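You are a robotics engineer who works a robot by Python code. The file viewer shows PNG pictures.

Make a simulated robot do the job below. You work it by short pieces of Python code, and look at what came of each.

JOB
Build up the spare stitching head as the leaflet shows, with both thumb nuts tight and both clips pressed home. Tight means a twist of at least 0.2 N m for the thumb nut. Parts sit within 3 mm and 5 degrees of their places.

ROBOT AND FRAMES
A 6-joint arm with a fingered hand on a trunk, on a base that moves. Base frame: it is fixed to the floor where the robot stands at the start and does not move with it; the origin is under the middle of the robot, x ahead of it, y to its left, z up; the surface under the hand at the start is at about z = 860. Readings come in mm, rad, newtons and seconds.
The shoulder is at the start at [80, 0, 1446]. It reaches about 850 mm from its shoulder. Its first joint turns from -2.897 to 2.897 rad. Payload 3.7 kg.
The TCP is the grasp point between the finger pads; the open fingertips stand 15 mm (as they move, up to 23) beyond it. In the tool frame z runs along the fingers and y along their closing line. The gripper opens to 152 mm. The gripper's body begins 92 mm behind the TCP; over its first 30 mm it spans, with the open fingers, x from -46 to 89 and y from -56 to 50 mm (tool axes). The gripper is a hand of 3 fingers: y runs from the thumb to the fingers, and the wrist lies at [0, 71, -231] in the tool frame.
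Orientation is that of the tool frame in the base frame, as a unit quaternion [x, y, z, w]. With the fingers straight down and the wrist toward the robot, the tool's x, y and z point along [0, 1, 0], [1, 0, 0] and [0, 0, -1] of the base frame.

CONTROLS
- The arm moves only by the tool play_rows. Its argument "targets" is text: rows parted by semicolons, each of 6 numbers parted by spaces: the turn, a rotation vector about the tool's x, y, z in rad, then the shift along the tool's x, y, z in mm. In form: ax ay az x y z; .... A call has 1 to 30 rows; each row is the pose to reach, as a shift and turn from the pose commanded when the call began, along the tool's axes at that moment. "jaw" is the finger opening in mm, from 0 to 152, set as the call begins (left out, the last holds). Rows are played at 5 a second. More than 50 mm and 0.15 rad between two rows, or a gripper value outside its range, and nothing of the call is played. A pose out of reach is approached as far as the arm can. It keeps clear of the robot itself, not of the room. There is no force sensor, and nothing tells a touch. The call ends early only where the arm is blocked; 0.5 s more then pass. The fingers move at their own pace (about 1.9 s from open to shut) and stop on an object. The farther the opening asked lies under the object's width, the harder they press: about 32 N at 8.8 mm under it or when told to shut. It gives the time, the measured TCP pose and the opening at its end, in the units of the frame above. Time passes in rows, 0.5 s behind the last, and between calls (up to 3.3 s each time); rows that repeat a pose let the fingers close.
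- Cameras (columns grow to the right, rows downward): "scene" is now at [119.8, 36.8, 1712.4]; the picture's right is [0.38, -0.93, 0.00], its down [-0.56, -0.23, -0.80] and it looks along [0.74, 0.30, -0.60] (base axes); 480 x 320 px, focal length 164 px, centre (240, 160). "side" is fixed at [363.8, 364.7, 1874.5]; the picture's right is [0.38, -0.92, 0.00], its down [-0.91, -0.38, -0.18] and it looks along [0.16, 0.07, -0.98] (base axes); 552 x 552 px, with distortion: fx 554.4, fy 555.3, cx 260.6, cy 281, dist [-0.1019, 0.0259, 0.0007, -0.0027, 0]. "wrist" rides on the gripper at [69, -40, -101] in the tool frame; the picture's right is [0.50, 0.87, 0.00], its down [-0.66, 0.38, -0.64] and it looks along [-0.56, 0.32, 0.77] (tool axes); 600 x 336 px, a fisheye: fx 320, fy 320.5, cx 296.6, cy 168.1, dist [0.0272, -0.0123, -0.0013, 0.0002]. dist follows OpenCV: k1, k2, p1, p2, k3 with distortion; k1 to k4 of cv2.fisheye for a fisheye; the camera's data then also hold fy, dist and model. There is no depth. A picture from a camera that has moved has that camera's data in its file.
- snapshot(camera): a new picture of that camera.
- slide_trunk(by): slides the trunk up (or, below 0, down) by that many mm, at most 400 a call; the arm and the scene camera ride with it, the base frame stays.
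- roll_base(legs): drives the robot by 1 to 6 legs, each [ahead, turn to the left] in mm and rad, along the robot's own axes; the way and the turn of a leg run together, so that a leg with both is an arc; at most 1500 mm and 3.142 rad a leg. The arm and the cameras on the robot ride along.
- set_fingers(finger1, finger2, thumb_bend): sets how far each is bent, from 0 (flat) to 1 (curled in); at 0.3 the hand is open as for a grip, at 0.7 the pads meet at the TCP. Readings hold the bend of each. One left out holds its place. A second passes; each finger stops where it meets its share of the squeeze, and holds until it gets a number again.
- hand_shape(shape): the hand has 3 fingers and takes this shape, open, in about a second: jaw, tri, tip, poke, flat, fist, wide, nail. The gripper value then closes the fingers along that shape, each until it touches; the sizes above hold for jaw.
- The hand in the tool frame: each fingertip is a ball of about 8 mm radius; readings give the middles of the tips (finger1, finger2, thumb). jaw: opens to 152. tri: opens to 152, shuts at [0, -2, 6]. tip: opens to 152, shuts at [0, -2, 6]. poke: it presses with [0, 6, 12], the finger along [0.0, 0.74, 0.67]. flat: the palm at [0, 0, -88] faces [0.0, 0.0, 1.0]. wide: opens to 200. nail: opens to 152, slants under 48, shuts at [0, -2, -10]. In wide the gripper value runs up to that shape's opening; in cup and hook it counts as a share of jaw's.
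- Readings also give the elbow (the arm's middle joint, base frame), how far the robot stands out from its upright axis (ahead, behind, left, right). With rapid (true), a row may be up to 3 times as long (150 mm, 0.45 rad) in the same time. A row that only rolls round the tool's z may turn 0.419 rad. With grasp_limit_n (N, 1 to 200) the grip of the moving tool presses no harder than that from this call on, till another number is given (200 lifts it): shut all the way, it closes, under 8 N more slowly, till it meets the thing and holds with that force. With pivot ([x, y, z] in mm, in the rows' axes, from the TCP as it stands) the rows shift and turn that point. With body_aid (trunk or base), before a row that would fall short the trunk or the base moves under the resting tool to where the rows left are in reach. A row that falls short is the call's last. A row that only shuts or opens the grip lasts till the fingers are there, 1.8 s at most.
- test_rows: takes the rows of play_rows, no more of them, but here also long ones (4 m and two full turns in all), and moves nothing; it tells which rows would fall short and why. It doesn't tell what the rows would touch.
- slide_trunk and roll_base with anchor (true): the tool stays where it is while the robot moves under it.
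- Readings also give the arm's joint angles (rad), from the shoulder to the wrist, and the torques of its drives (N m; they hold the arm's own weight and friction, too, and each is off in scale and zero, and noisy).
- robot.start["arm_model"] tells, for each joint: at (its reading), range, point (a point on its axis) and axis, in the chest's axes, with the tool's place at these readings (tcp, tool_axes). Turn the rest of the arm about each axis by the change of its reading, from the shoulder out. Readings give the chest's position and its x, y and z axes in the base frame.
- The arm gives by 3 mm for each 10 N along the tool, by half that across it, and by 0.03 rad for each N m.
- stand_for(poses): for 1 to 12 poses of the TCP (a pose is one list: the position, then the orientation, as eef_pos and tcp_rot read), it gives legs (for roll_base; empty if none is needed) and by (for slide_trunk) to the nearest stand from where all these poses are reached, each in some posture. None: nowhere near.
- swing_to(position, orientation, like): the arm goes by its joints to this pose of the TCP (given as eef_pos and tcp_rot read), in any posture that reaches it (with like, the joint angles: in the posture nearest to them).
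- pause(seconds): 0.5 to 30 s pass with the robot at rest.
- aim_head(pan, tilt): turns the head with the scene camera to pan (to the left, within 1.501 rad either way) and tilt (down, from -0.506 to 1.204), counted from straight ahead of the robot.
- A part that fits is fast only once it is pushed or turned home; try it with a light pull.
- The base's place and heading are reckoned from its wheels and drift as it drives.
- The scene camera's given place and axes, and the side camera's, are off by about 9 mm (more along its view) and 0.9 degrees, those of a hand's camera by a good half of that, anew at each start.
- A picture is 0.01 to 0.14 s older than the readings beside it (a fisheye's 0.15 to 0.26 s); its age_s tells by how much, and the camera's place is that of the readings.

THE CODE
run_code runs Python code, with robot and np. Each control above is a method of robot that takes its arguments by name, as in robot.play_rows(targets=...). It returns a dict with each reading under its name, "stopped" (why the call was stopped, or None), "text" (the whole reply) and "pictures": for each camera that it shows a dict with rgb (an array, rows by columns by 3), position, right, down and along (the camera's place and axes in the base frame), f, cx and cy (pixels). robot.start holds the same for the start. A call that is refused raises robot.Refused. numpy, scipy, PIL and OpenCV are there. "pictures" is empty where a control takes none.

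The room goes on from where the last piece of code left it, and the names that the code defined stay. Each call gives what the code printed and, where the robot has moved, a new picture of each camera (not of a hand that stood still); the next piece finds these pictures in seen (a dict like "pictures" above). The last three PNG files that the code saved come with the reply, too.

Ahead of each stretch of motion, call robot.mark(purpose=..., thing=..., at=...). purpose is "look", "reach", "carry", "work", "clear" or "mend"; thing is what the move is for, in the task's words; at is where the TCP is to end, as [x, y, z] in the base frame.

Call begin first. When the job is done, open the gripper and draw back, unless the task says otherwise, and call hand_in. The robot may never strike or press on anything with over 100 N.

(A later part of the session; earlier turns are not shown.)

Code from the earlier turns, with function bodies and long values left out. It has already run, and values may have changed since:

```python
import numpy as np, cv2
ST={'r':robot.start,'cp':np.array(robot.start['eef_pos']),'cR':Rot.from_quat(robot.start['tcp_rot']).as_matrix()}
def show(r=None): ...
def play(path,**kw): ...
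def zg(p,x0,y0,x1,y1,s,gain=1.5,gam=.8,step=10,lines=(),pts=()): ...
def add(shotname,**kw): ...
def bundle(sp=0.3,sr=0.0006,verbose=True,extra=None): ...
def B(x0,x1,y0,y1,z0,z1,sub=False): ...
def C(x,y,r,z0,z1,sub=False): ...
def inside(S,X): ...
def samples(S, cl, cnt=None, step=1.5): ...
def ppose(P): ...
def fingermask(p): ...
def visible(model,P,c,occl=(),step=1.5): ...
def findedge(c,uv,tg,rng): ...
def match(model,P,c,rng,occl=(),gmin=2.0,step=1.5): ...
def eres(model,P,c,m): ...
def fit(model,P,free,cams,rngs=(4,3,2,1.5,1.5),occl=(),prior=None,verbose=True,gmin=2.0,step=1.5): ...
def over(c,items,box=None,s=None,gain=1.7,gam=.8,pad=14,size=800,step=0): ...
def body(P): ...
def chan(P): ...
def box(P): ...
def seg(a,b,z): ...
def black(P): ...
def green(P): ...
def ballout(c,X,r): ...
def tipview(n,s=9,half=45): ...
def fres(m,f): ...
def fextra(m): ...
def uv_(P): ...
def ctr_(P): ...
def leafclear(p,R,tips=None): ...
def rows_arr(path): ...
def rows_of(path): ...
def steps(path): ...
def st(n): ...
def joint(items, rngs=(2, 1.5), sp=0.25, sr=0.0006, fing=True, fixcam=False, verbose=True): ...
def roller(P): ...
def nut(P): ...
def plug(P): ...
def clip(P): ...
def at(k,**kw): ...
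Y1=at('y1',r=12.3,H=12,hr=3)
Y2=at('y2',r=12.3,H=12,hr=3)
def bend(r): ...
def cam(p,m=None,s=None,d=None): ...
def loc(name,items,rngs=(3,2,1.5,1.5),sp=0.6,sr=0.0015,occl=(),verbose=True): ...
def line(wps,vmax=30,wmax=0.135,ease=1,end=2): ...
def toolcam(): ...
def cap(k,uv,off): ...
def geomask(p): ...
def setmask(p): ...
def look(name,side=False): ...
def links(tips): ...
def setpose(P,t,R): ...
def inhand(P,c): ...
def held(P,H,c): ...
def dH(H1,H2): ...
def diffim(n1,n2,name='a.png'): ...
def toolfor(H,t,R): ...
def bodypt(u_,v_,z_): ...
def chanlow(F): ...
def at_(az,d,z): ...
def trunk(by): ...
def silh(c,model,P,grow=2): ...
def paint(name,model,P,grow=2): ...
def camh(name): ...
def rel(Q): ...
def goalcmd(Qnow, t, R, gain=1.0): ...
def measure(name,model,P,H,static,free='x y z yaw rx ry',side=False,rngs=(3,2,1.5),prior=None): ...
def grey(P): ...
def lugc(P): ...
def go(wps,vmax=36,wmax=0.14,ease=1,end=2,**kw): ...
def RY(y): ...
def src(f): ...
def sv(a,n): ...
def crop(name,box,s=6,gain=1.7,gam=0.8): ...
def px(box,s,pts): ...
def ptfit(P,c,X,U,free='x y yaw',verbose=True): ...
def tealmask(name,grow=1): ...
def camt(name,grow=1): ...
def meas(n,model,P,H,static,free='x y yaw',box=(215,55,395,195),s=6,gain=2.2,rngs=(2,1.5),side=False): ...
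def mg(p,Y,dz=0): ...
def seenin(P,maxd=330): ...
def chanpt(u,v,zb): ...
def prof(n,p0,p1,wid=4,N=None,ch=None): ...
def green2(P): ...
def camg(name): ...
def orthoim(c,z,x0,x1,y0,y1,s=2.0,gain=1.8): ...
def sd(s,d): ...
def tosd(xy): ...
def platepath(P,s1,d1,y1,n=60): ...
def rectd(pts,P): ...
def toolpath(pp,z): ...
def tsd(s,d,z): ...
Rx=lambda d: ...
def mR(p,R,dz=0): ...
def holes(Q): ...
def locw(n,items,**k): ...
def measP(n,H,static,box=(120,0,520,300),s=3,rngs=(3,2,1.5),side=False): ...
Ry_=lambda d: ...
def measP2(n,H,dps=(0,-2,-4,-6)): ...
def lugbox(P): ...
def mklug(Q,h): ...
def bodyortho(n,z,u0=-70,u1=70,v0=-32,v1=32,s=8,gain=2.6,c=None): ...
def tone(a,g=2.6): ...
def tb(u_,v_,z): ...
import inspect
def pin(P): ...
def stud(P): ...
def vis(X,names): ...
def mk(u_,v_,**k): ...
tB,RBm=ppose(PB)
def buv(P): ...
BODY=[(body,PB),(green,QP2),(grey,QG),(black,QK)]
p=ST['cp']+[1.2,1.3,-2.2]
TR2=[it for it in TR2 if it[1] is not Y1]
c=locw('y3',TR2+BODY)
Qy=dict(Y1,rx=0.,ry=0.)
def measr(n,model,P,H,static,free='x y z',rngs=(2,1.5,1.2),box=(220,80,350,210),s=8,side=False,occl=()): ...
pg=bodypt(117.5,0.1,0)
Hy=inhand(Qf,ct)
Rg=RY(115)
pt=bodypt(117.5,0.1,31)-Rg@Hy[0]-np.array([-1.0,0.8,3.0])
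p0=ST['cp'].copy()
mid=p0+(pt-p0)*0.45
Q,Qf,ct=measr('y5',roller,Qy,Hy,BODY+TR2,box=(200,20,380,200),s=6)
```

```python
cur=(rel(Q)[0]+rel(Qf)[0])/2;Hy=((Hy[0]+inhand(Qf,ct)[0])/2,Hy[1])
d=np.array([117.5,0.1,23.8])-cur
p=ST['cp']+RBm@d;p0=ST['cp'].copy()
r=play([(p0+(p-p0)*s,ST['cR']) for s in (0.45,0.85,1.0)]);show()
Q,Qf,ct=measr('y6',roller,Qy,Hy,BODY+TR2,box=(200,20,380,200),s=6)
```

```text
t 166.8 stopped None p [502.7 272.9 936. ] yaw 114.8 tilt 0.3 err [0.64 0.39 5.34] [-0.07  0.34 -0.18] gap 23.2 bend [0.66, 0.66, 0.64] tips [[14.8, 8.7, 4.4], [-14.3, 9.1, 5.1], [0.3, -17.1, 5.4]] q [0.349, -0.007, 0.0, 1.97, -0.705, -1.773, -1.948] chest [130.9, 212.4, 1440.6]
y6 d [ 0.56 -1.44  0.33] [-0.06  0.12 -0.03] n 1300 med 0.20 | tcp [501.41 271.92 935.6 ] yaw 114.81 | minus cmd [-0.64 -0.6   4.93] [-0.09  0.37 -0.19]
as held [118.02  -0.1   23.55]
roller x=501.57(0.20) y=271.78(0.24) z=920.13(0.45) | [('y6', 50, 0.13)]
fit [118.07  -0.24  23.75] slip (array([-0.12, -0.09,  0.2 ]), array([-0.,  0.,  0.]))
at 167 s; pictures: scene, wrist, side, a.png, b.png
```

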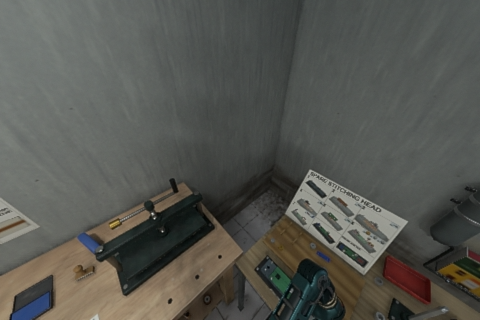

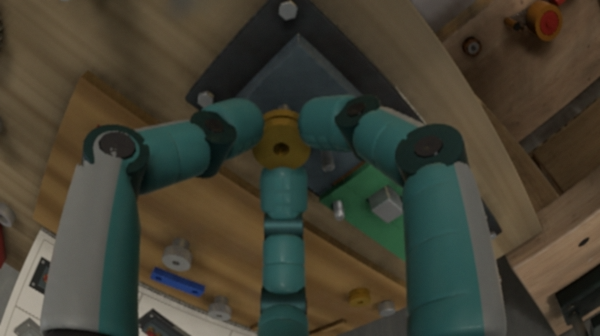

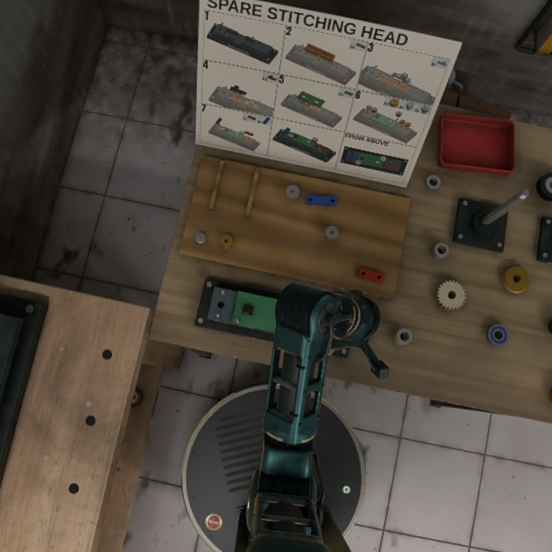

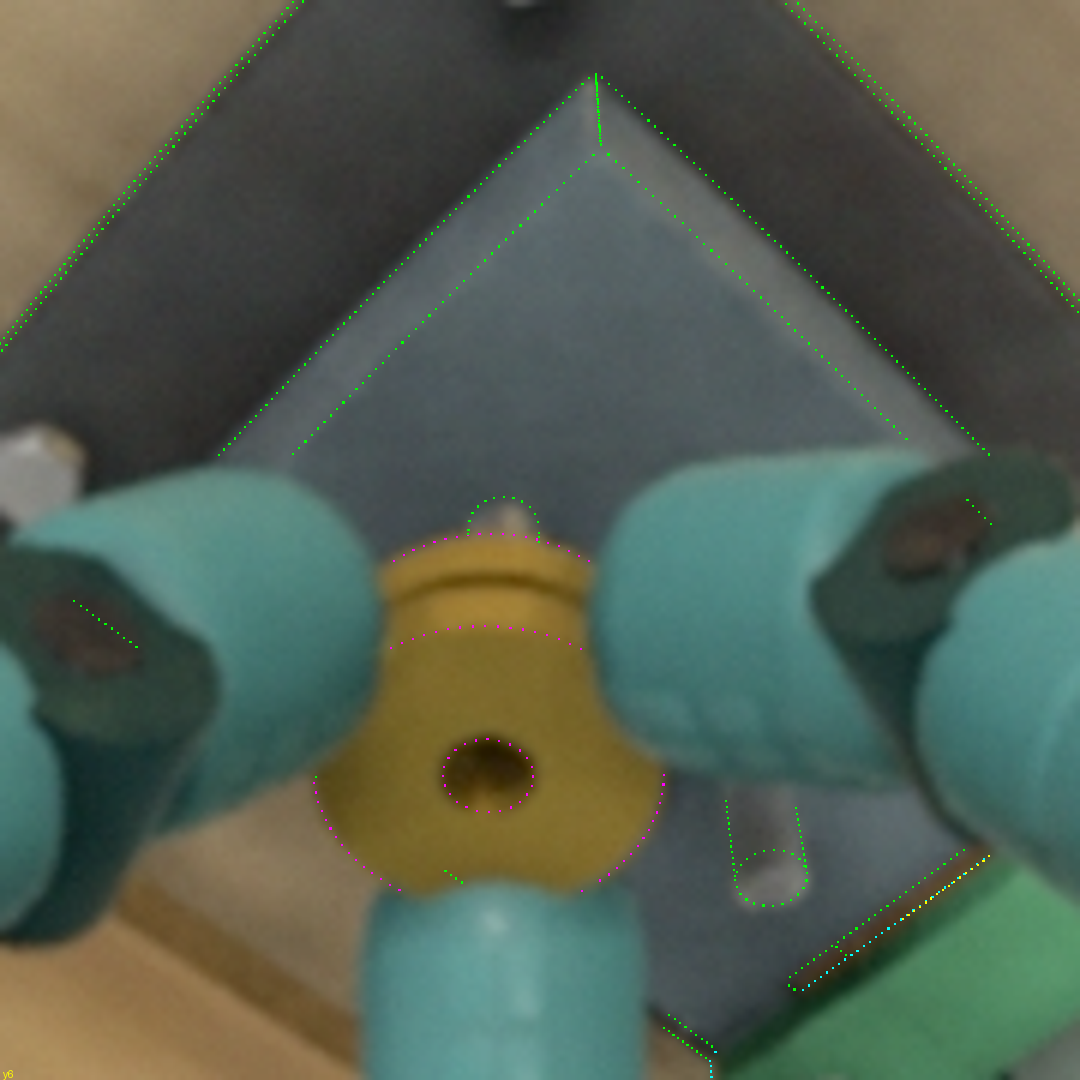

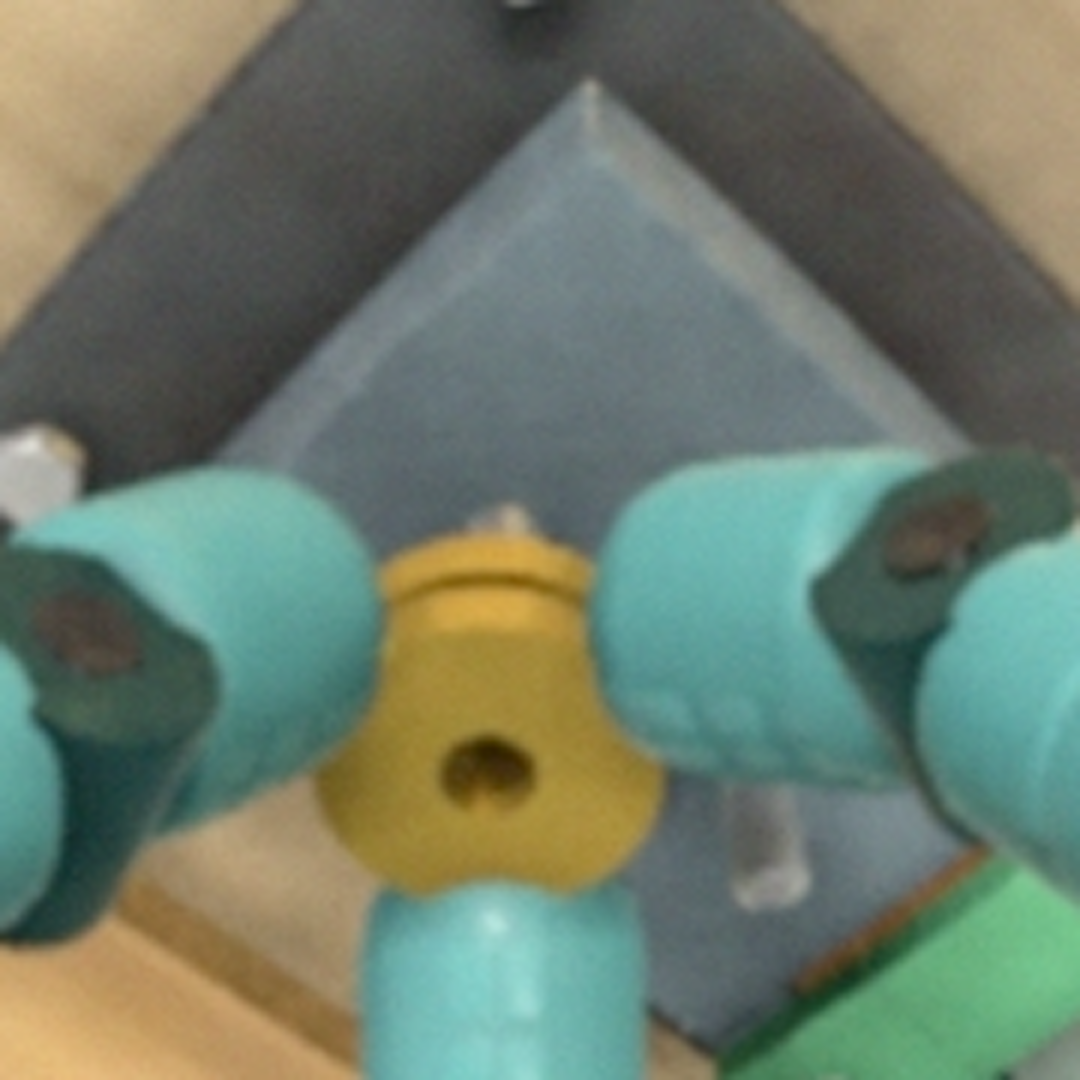

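```python
p0=ST['cp'].copy()
path=[(p0+RBm@np.array(d),ST['cR']) for d in ([-0.7,0.35,-1.0],[-0.7,0.35,-2.5],[-0.7,0.35,-4.5],[-0.7,0.35,-6.5],[-0.7,0.35,-7.5])]
r=play(path);show()
Q,Qf,ct=measr('y7',roller,Qy,Hy,BODY+TR2,box=(200,20,380,200),s=6)
```

```text
t 168.3 stopped None p [501.1 274.7 927.6] yaw 114.8 tilt 0.5 err [-1.17  1.43  4.44] [-0.1   0.45 -0.18] gap 23.2 bend [0.66, 0.66, 0.64] tips [[14.8, 8.7, 4.4], [-14.3, 9.1, 5.1], [0.3, -17.1, 5.4]] q [0.346, -0.014, 0.0, 1.948, -0.702, -1.752, -1.927] chest [130.9, 212.3, 1440.6]
y7 d [ 0.17 -0.17  0.15] [-0.07  0.17 -0.08] n 1248 med 0.21 | tcp [501.29 273.26 927.64] yaw 114.86 | minus cmd [-0.98 -0.01  4.48] [-0.11  0.36 -0.14]
as held [116.68   0.03  15.6 ]
roller x=501.34(0.22) y=272.94(0.31) z=912.47(0.58) | [('y7', 46, 0.17)]
fit [116.89  -0.26  16.1 ] slip (array([-0.21, -0.28,  0.5 ]), array([ 0., -0., -0.]))
at 168 s; pictures: scene, wrist, side, a.png, b.png
```

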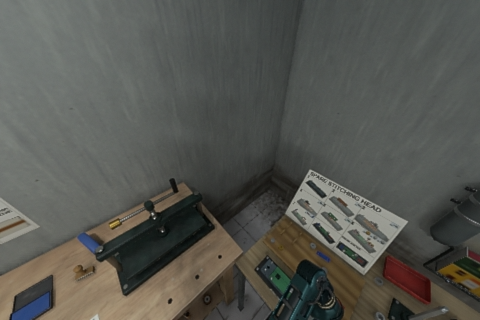

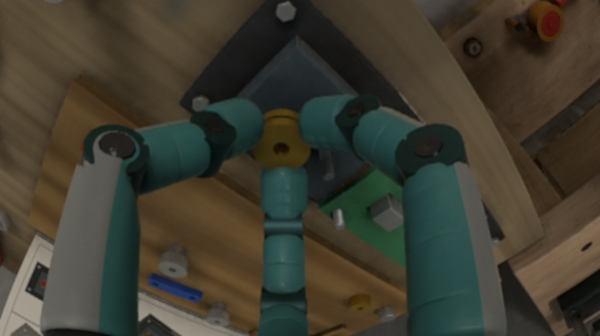

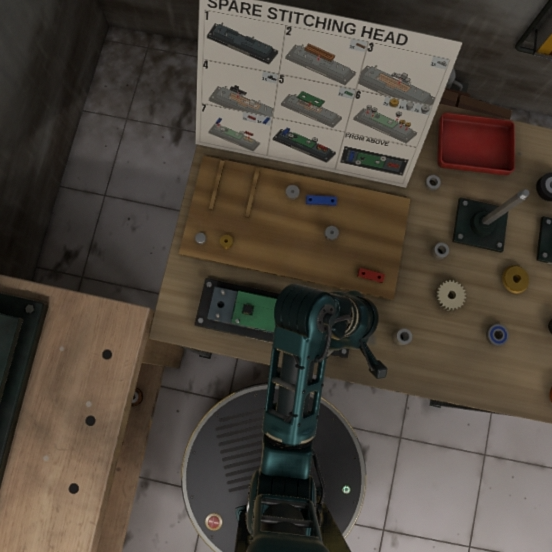

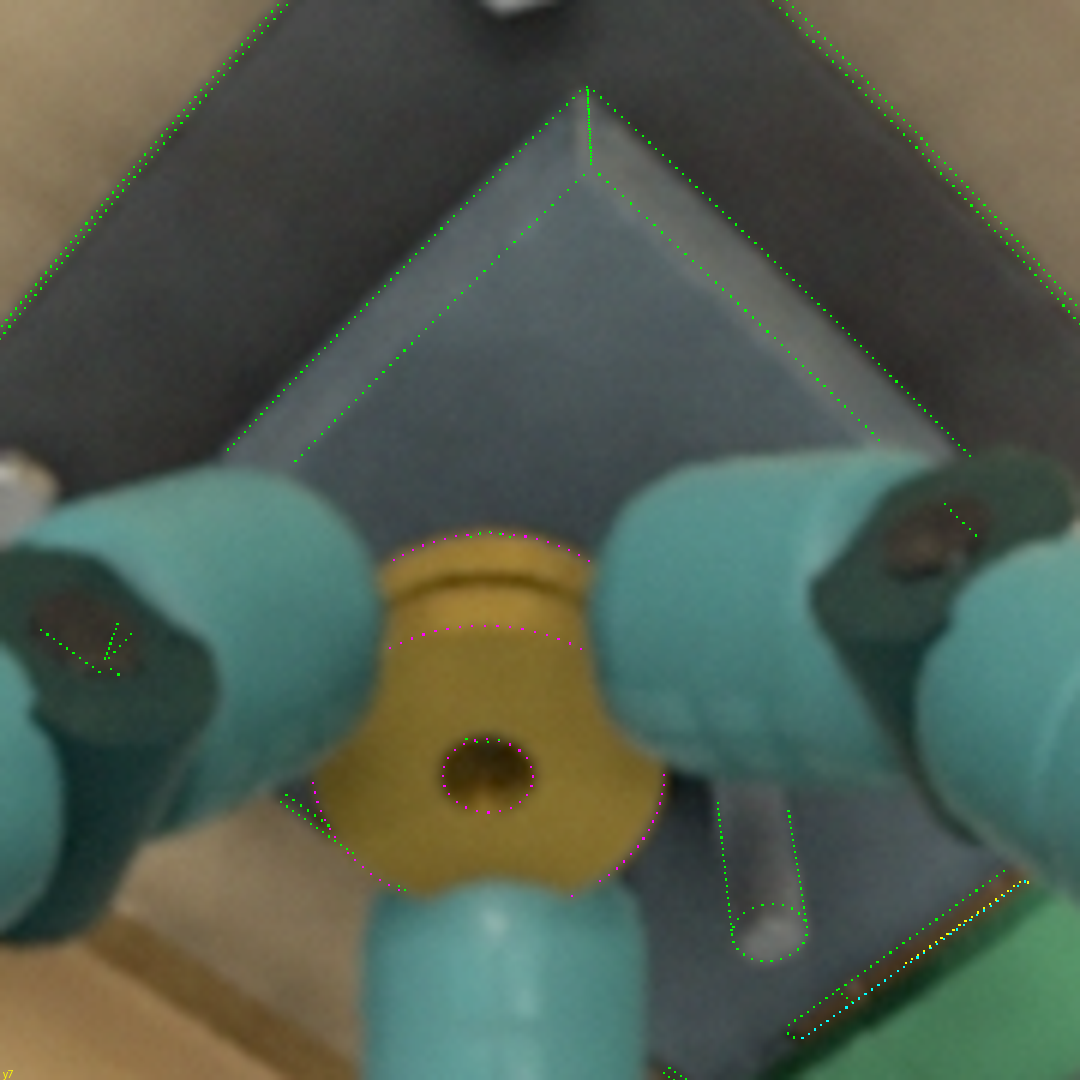

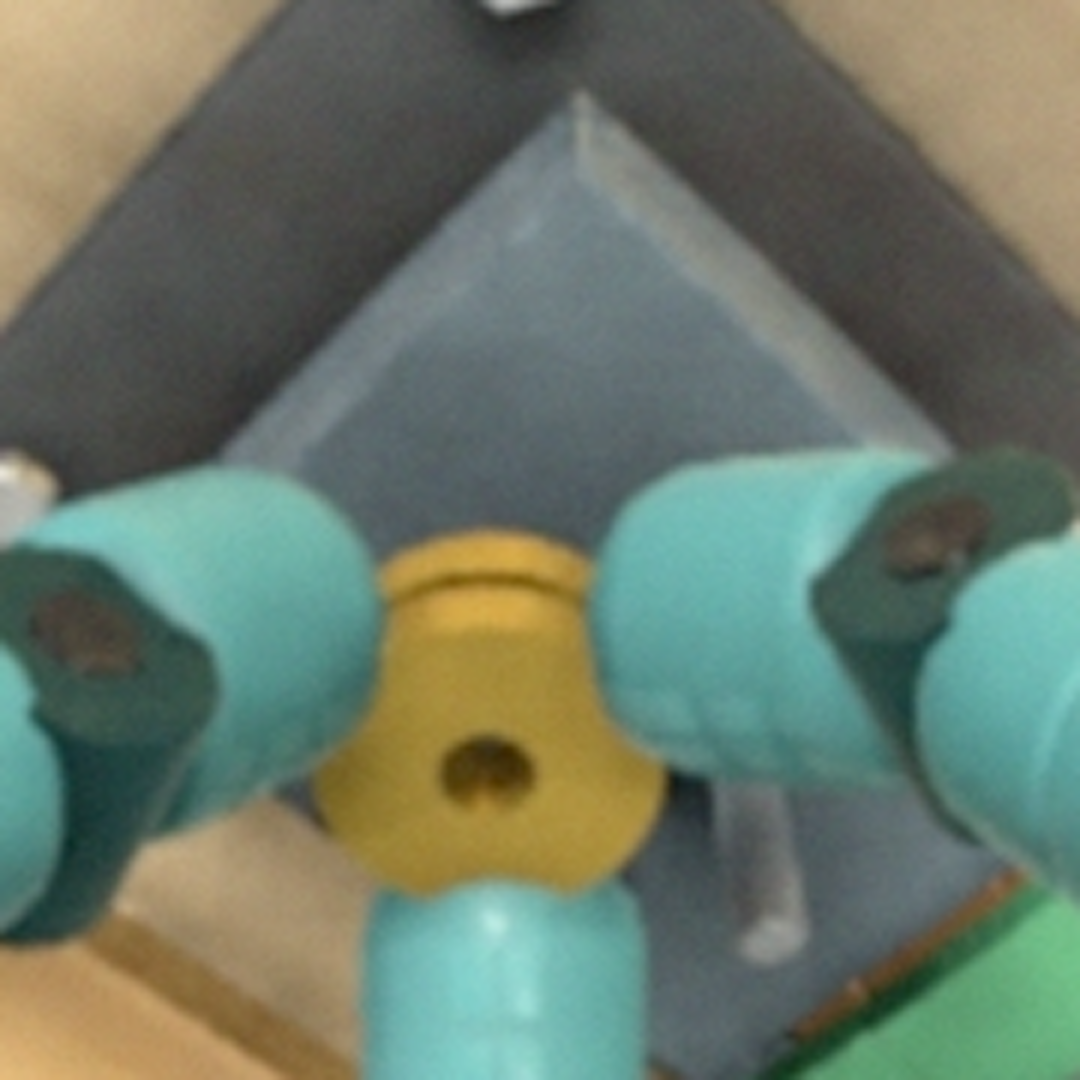

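```python
p0=ST['cp'].copy()
path=[(p0+RBm@np.array(d),ST['cR']) for d in ([0.3,0,-3],[0.4,0,-7],[0.4,0,-11],[0.4,0,-13.8],[0.4,0,-14.8])]
r=play(path);show()
Q,Qf,ct=measr('y8',roller,Qy,Hy,BODY+TR2,box=(200,20,380,200),s=6)
```

```text
t 169.8 stopped None p [500.7 273.3 913. ] yaw 114.8 tilt 0.5 err [-1.65  0.43  4.64] [-0.1   0.45 -0.18] gap 23.2 bend [0.66, 0.66, 0.64] tips [[14.8, 8.7, 4.4], [-14.3, 9.1, 5.1], [0.3, -17.1, 5.4]] q [0.347, -0.023, 0.0, 1.899, -0.695, -1.707, -1.89] chest [130.9, 212.6, 1440.6]
y8 d [-0.23  0.73  0.69] [-0.04  0.12  0.03] n 1141 med 0.24 | tcp [501.6  272.75 912.24] yaw 114.86 | minus cmd [-0.75 -0.12  3.88] [-0.04  0.33 -0.14]
as held [117.22   0.25   0.2 ]
roller x=501.57(0.22) y=272.23(0.27) z=897.59(0.50) | [('y8', 43, 0.18)]
fit [117.63  -0.16   1.22] slip (array([-0.28, -0.51,  1.02]), array([ 0., -0., -0.]))
at 170 s; pictures: scene, wrist, side, a.png, b.png
```

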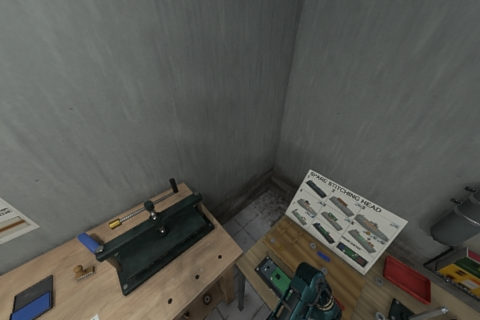

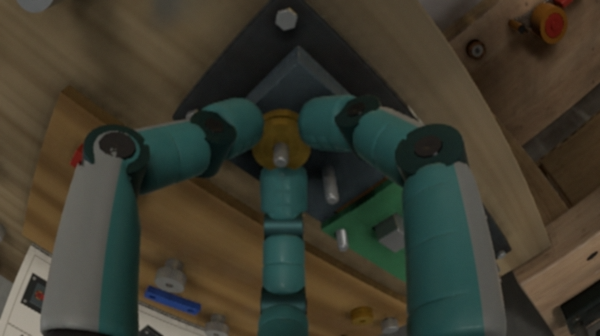

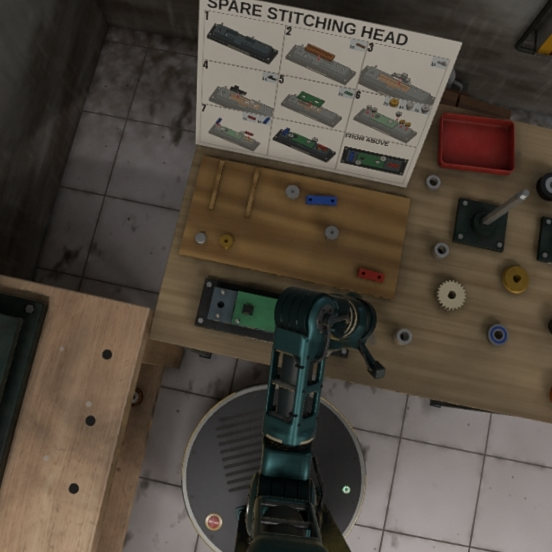

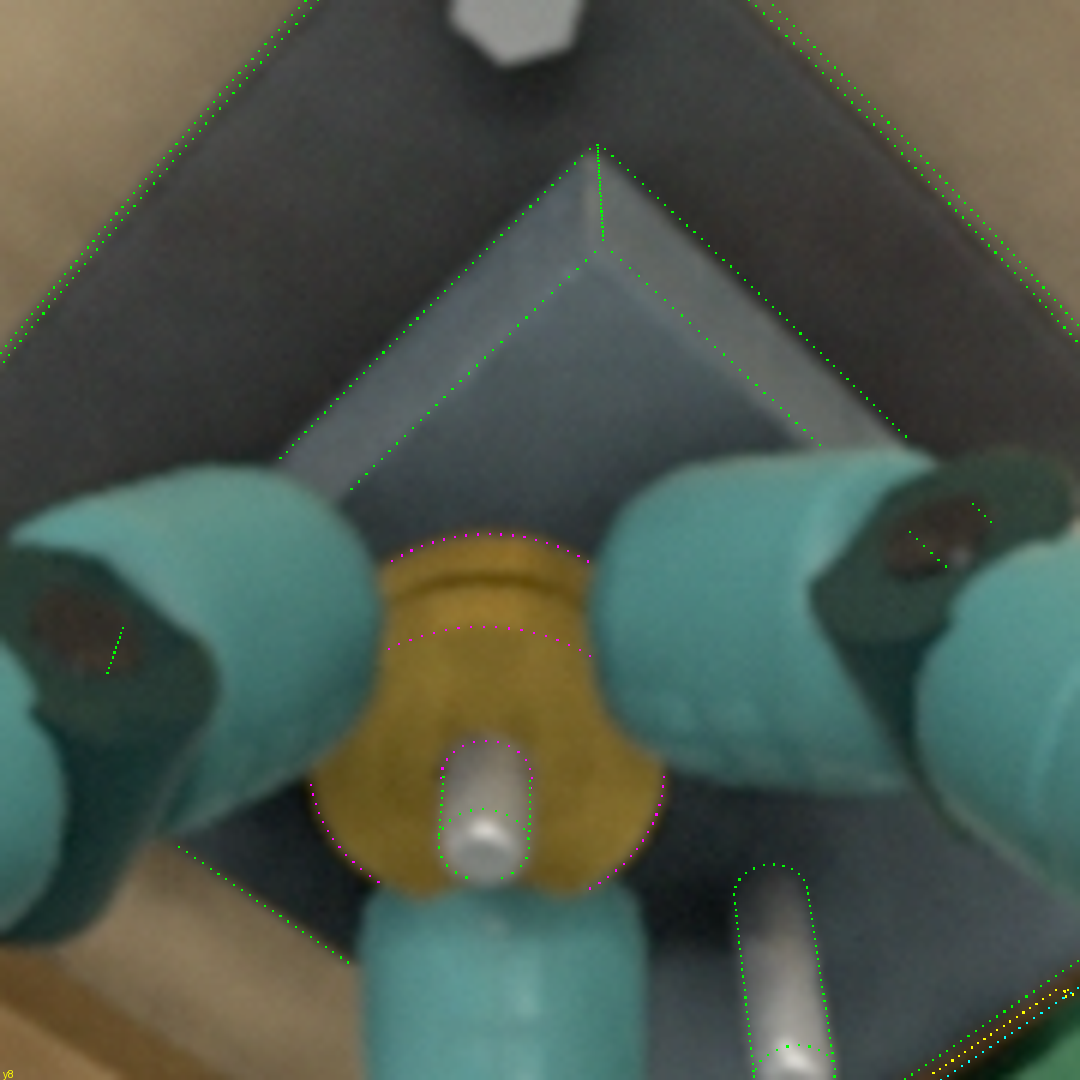

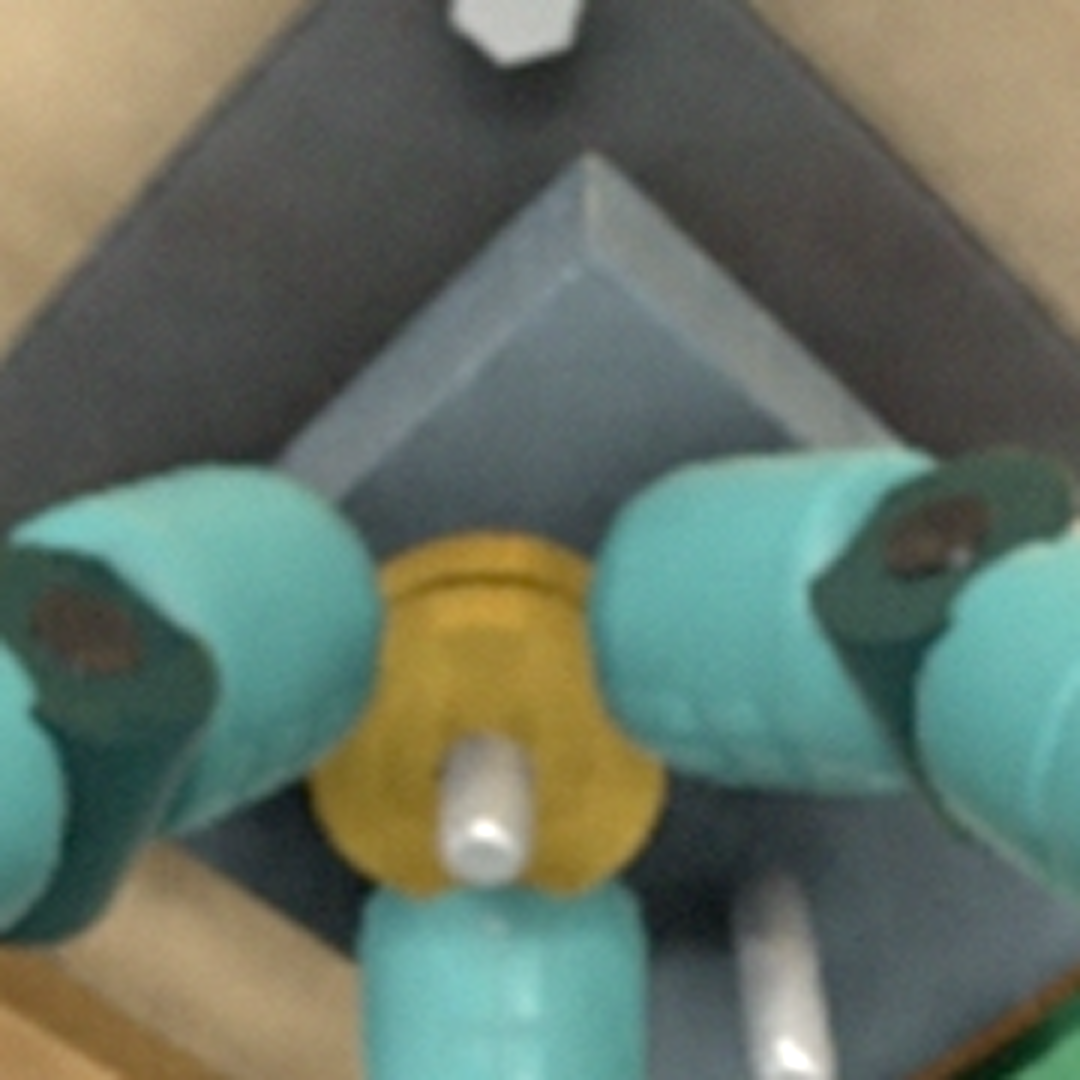

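```python
X=bodypt(117.4,0.1,0);QY1=dict(Y1,x=X[0],y=X[1],z=X[2],rx=0.,ry=0.);BODY.append((roller,QY1))
p0=ST['cp'].copy()
robot.mark(purpose='clear',thing='yellow roller',at=[float(p0[0]),float(p0[1]),945.])
r=play([(p0,ST['cR'])]*2+[(p0+[0,0,z],ST['cR']) for z in (4,14,28)],jaw=30);show()
pY=np.r_[ctr_(Y2)[:2]+[0.8,0.8],905.]
robot.mark(purpose='reach',thing='yellow roller',at=[float(pY[0]),float(pY[1]),885.])
p0=ST['cp'].copy()
r=go([(np.r_[(p0+(pY-p0)*0.12)[:2],945],RY(118)),(np.r_[(p0+(pY-p0)*0.6)[:2],942],RY(129)),(np.r_[(p0+(pY-p0)*0.97)[:2],918],RY(135)),(pY,RY(135))],vmax=40,end=3)
look('y9',True)
c=locw('y9',TR2+BODY)
Y2f=fit(roller,dict(Y2),'x y',[cam('y9')],rngs=(2,1.5));print('roller minus tcp',ctr_(Y2f)-c['tp'])
sv(over(cam('y9'),TR2+BODY,box=(150,40,450,280),s=4),'a.png')
```

```text
t 171.9 stopped None p [500.7 274.  941.3] yaw 114.8 tilt 0.3 err [-1.65  1.13  4.94] [-0.07  0.34 -0.18] gap 29.0 bend [0.62, 0.62, 0.62] tips [[20.3, 11.3, 6.0], [-20.1, 11.1, 5.9], [0.4, -23.0, 5.2]] q [0.346, -0.003, 0.0, 1.986, -0.709, -1.789, -1.958] chest [130.9, 212.4, 1440.6]
t 174.1 stopped None p [579.4 513.9 906.9] yaw 134.9 tilt 0.0 err [-0.43  0.28  1.9 ] [ 0.    0.   -0.08] gap 29.1 bend [0.62, 0.62, 0.62] tips [[20.3, 11.3, 6.0], [-20.5, 12.6, 5.9], [0.4, -23.0, 5.2]] q [-0.115, 0.478, 0.0, 1.171, -0.698, -1.602, -1.656] chest [130.9, 212.4, 1440.6]
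y9 d [ 0.03 -1.5   0.79] [-0.12 -0.03 -0.05] n 698 med 0.20 | tcp [579.83 512.43 908.32] yaw 134.84 | minus cmd [ 0.01 -1.18  3.32] [-0.02  0.   -0.16]
roller x=579.14(0.09) y=512.87(0.09) | [('y9', 85, 0.21)]
roller minus tcp [ -0.69   0.44 -39.73]
at 174 s; pictures: scene, wrist, side, a.png
```

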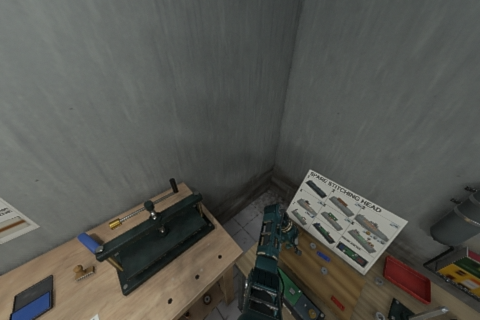

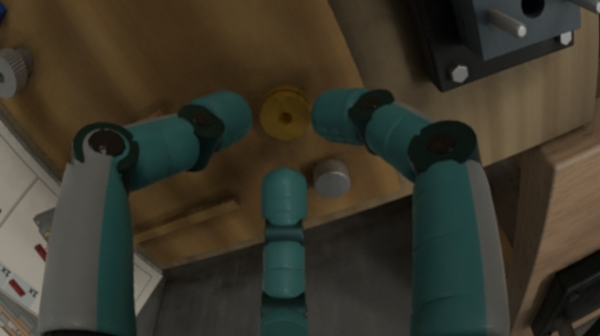

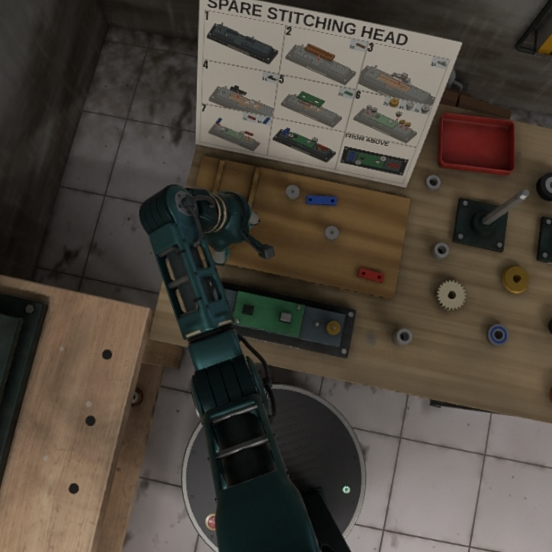

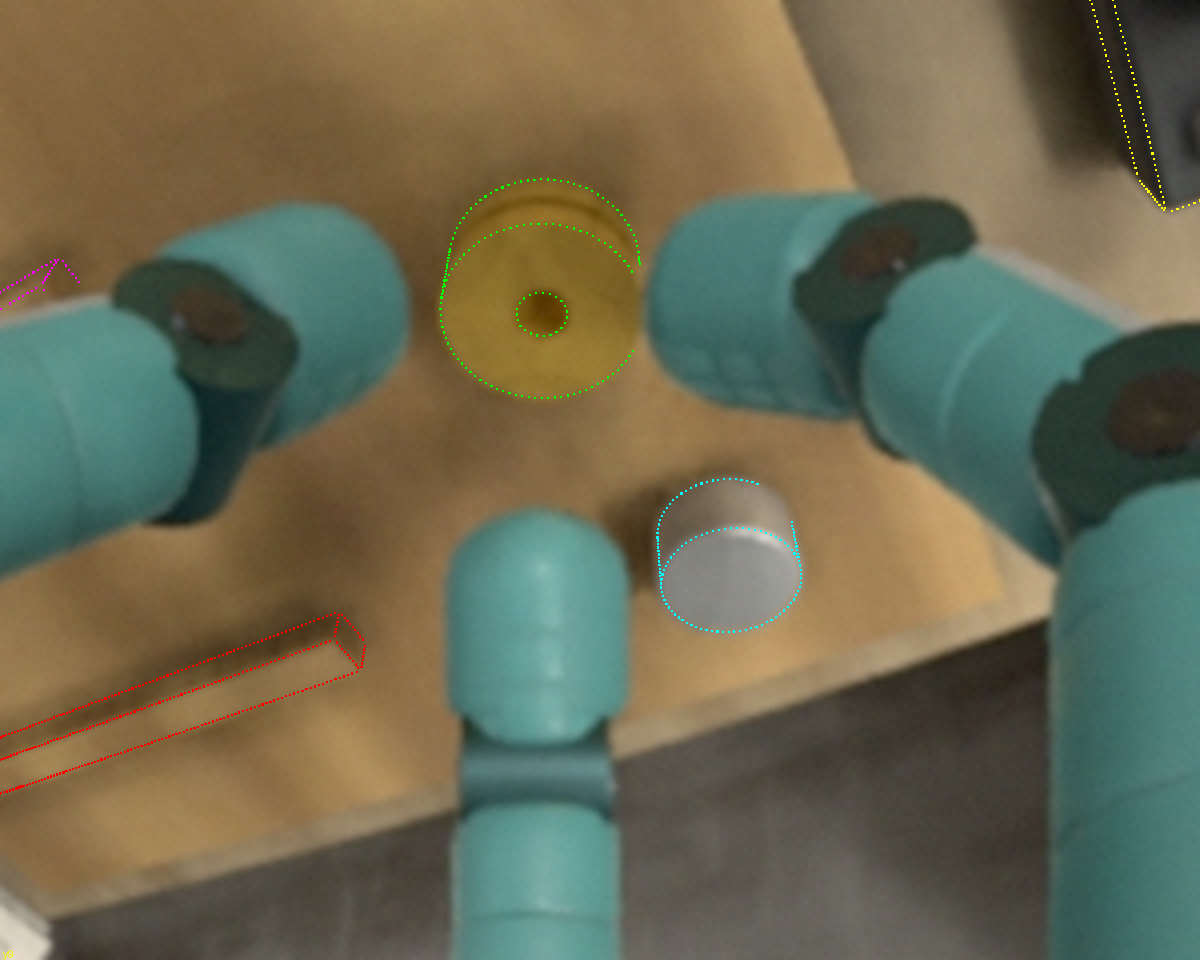

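```python
Y2.update(x=Y2f['x'],y=Y2f['y'])
p=ST['cp']+np.r_[(ctr_(Y2)-c['tp'])[:2]+[0.4,0.5],884.9-c['tp'][2]-0.4]
r=go([(p,ST['cR'])],vmax=12,end=2)
look('y10')
c=locw('y10',TR2+BODY)
print('roller minus tcp',ctr_(Y2)-c['tp'])
sv(over(cam('y10'),TR2,box=(200,80,400,260),s=6),'a.png');sv(crop('y10',(300,170,370,240),14,2.2),'b.png')
```

```text
t 175.3 stopped None p [579.7 514.8 885.2] yaw 134.9 tilt 0.2 err [0.16 0.25 4.02] [ 0.15 -0.06 -0.08] gap 29.1 bend [0.62, 0.62, 0.62] tips [[20.3, 11.3, 6.0], [-20.5, 12.6, 5.9], [0.4, -23.0, 5.2]] q [-0.12, 0.489, 0.0, 1.068, -0.698, -1.532, -1.593] chest [130.6, 212.2, 1440.6]
y10 d [-0.29 -0.17 -0.24] [0.22 0.05 0.05] n 575 med 0.21 | tcp [579.55 514.87 885.05] yaw 134.97 | minus cmd [0.01 0.32 3.87] [ 0.15  0.1  -0.03]
roller minus tcp [ -0.4   -2.   -16.46]
at 175 s; pictures: scene, wrist, side, a.png, b.png
```

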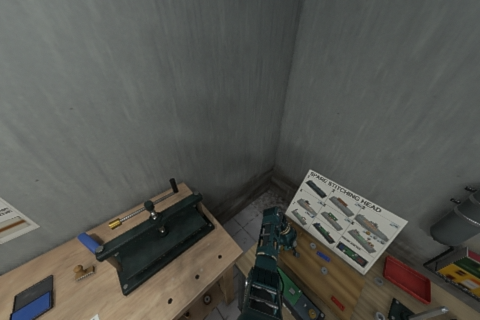

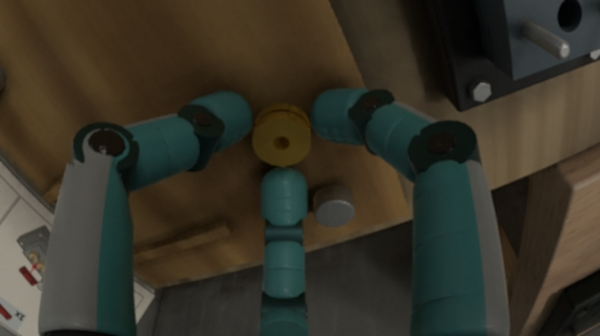

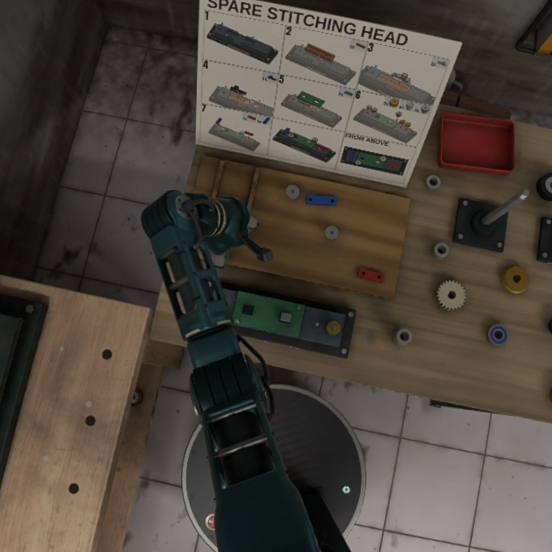

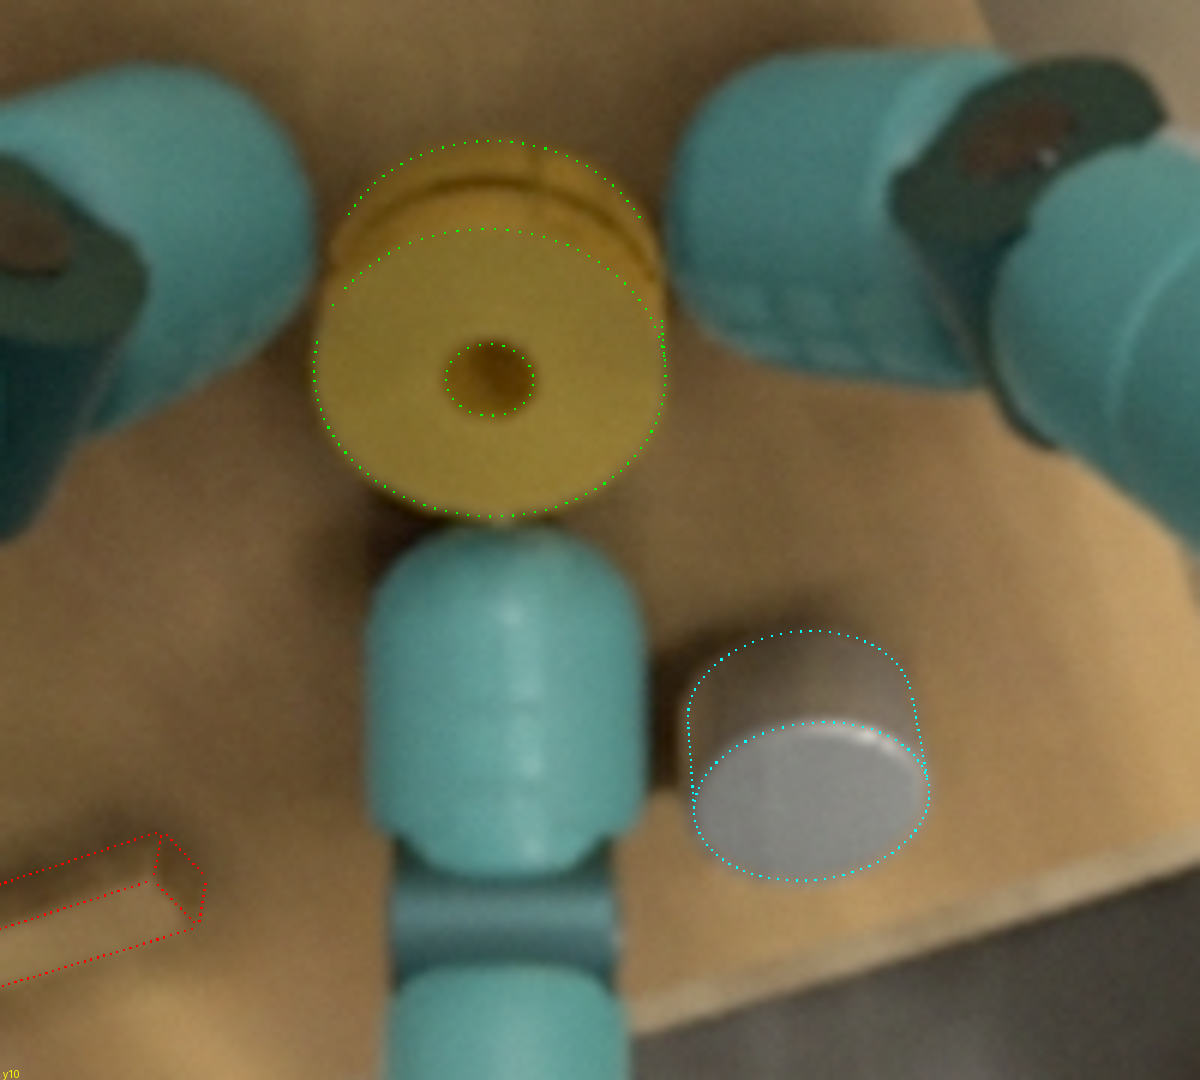

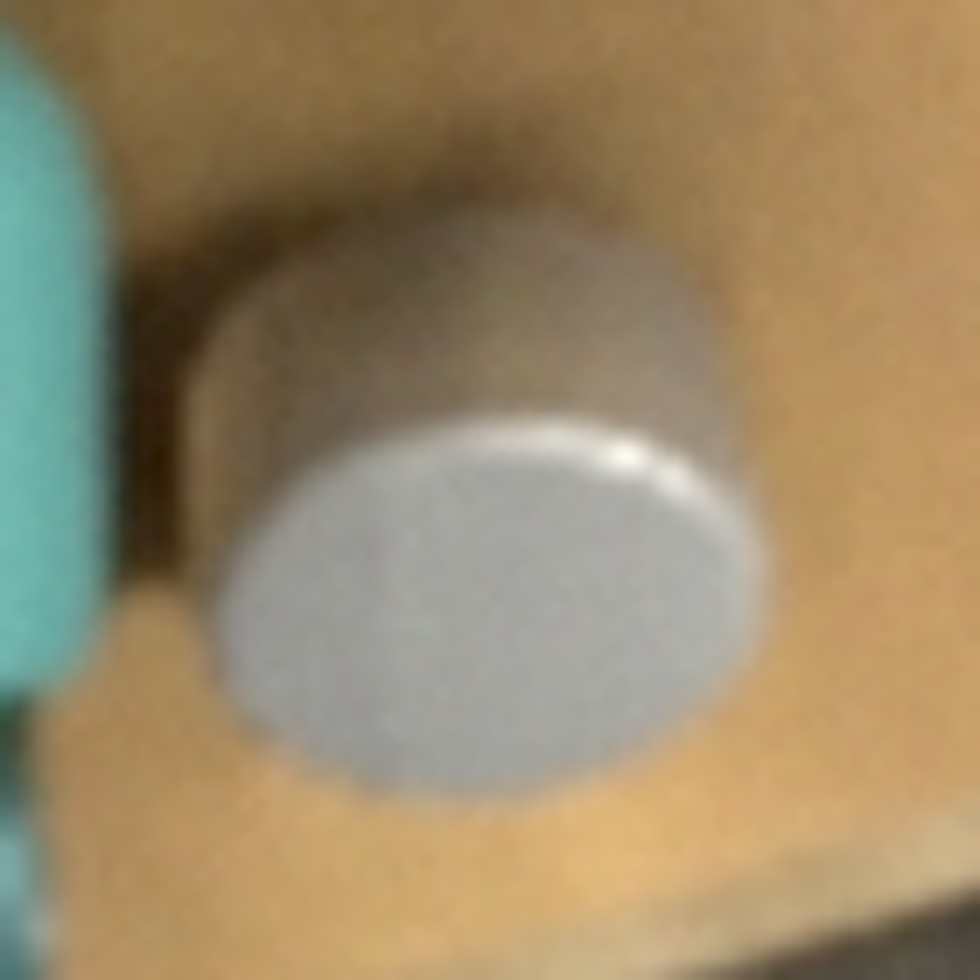

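```python
p=ST['cp']+[-0.3,-1.3,-0.6]
r=play([(p,ST['cR'])]);r=play([(p,ST['cR'])],jaw=6,grasp_limit_n=15);show()
look('y11')
TR2=[it for it in TR2 if it[1] is not Y2]
paint('y11',roller,Y2,4)
c=locw('y11',TR2+BODY)
ct=camt('y11')
Qy=fit(roller,dict(Y2,H=12.2,rx=0.,ry=0.),'x y',[ct],rngs=(4,3,2,1.5));Hy=inhand(Qy,ct);print(Hy[0])
pg=bodypt(87.2,0.,0)
robot.mark(purpose='carry',thing='yellow roller',at=[float(pg[0]),float(pg[1]),916.])
p0=ST['cp'].copy()
r=play([(p0+[0,0,z],ST['cR']) for z in (3,8,14,19,22)]);show()
Q,Qf,ct=measr('y12',roller,Qy,Hy,TR2+BODY)
```

```text
t 176.3 stopped None p [578.  514.9 885.8] yaw 134.9 tilt 0.0 err [-1.24  1.65  5.22] [ 0.    0.   -0.08] gap 22.0 bend [0.66, 0.66, 0.64] tips [[15.9, 8.9, 5.0], [-15.2, 7.9, 5.1], [-0.3, -17.2, 5.5]] q [-0.119, 0.483, 0.0, 1.072, -0.698, -1.532, -1.593] chest [130.8, 212.4, 1440.6]
y11 d [0.42 0.4  0.87] [0.22 0.04 0.07] n 508 med 0.23 | tcp [579.05 514.3  885.63] yaw 134.94 | minus cmd [-0.19  1.04  5.04] [ 0.25  0.02 -0.06]
roller x=578.16(0.08) y=513.93(0.10) | [('y11', 61, 0.24)]
[ 0.93  0.31 17.04]
t 177.7 stopped None p [578.6 515.  906. ] yaw 134.9 tilt 0.0 err [-0.64  1.75  3.42] [ 0.    0.   -0.08] gap 22.2 bend [0.66, 0.66, 0.64] tips [[15.9, 8.9, 5.0], [-15.2, 7.9, 5.1], [-0.3, -17.2, 5.5]] q [-0.119, 0.475, 0.0, 1.166, -0.698, -1.597, -1.648] chest [131.0, 212.5, 1440.6]
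y12 d [-0.98  0.37 -2.22] [0.   0.01 0.16] n 594 med 0.21 | tcp [578.93 513.79 904.07] yaw 134.96 | minus cmd [-0.3   0.54  1.49] [ 0.06 -0.   -0.04]
as held [-105.49  119.06   -9.35]
roller x=578.23(0.18) y=513.18(0.38) z=889.26(0.59) | [('y12', 51, 0.21)]
fit [-105.28  119.2    -7.11] slip (array([ 0.18, -0.19,  2.23]), array([-0.,  0., -0.]))
at 178 s; pictures: scene, wrist, side, a.png, b.png
```

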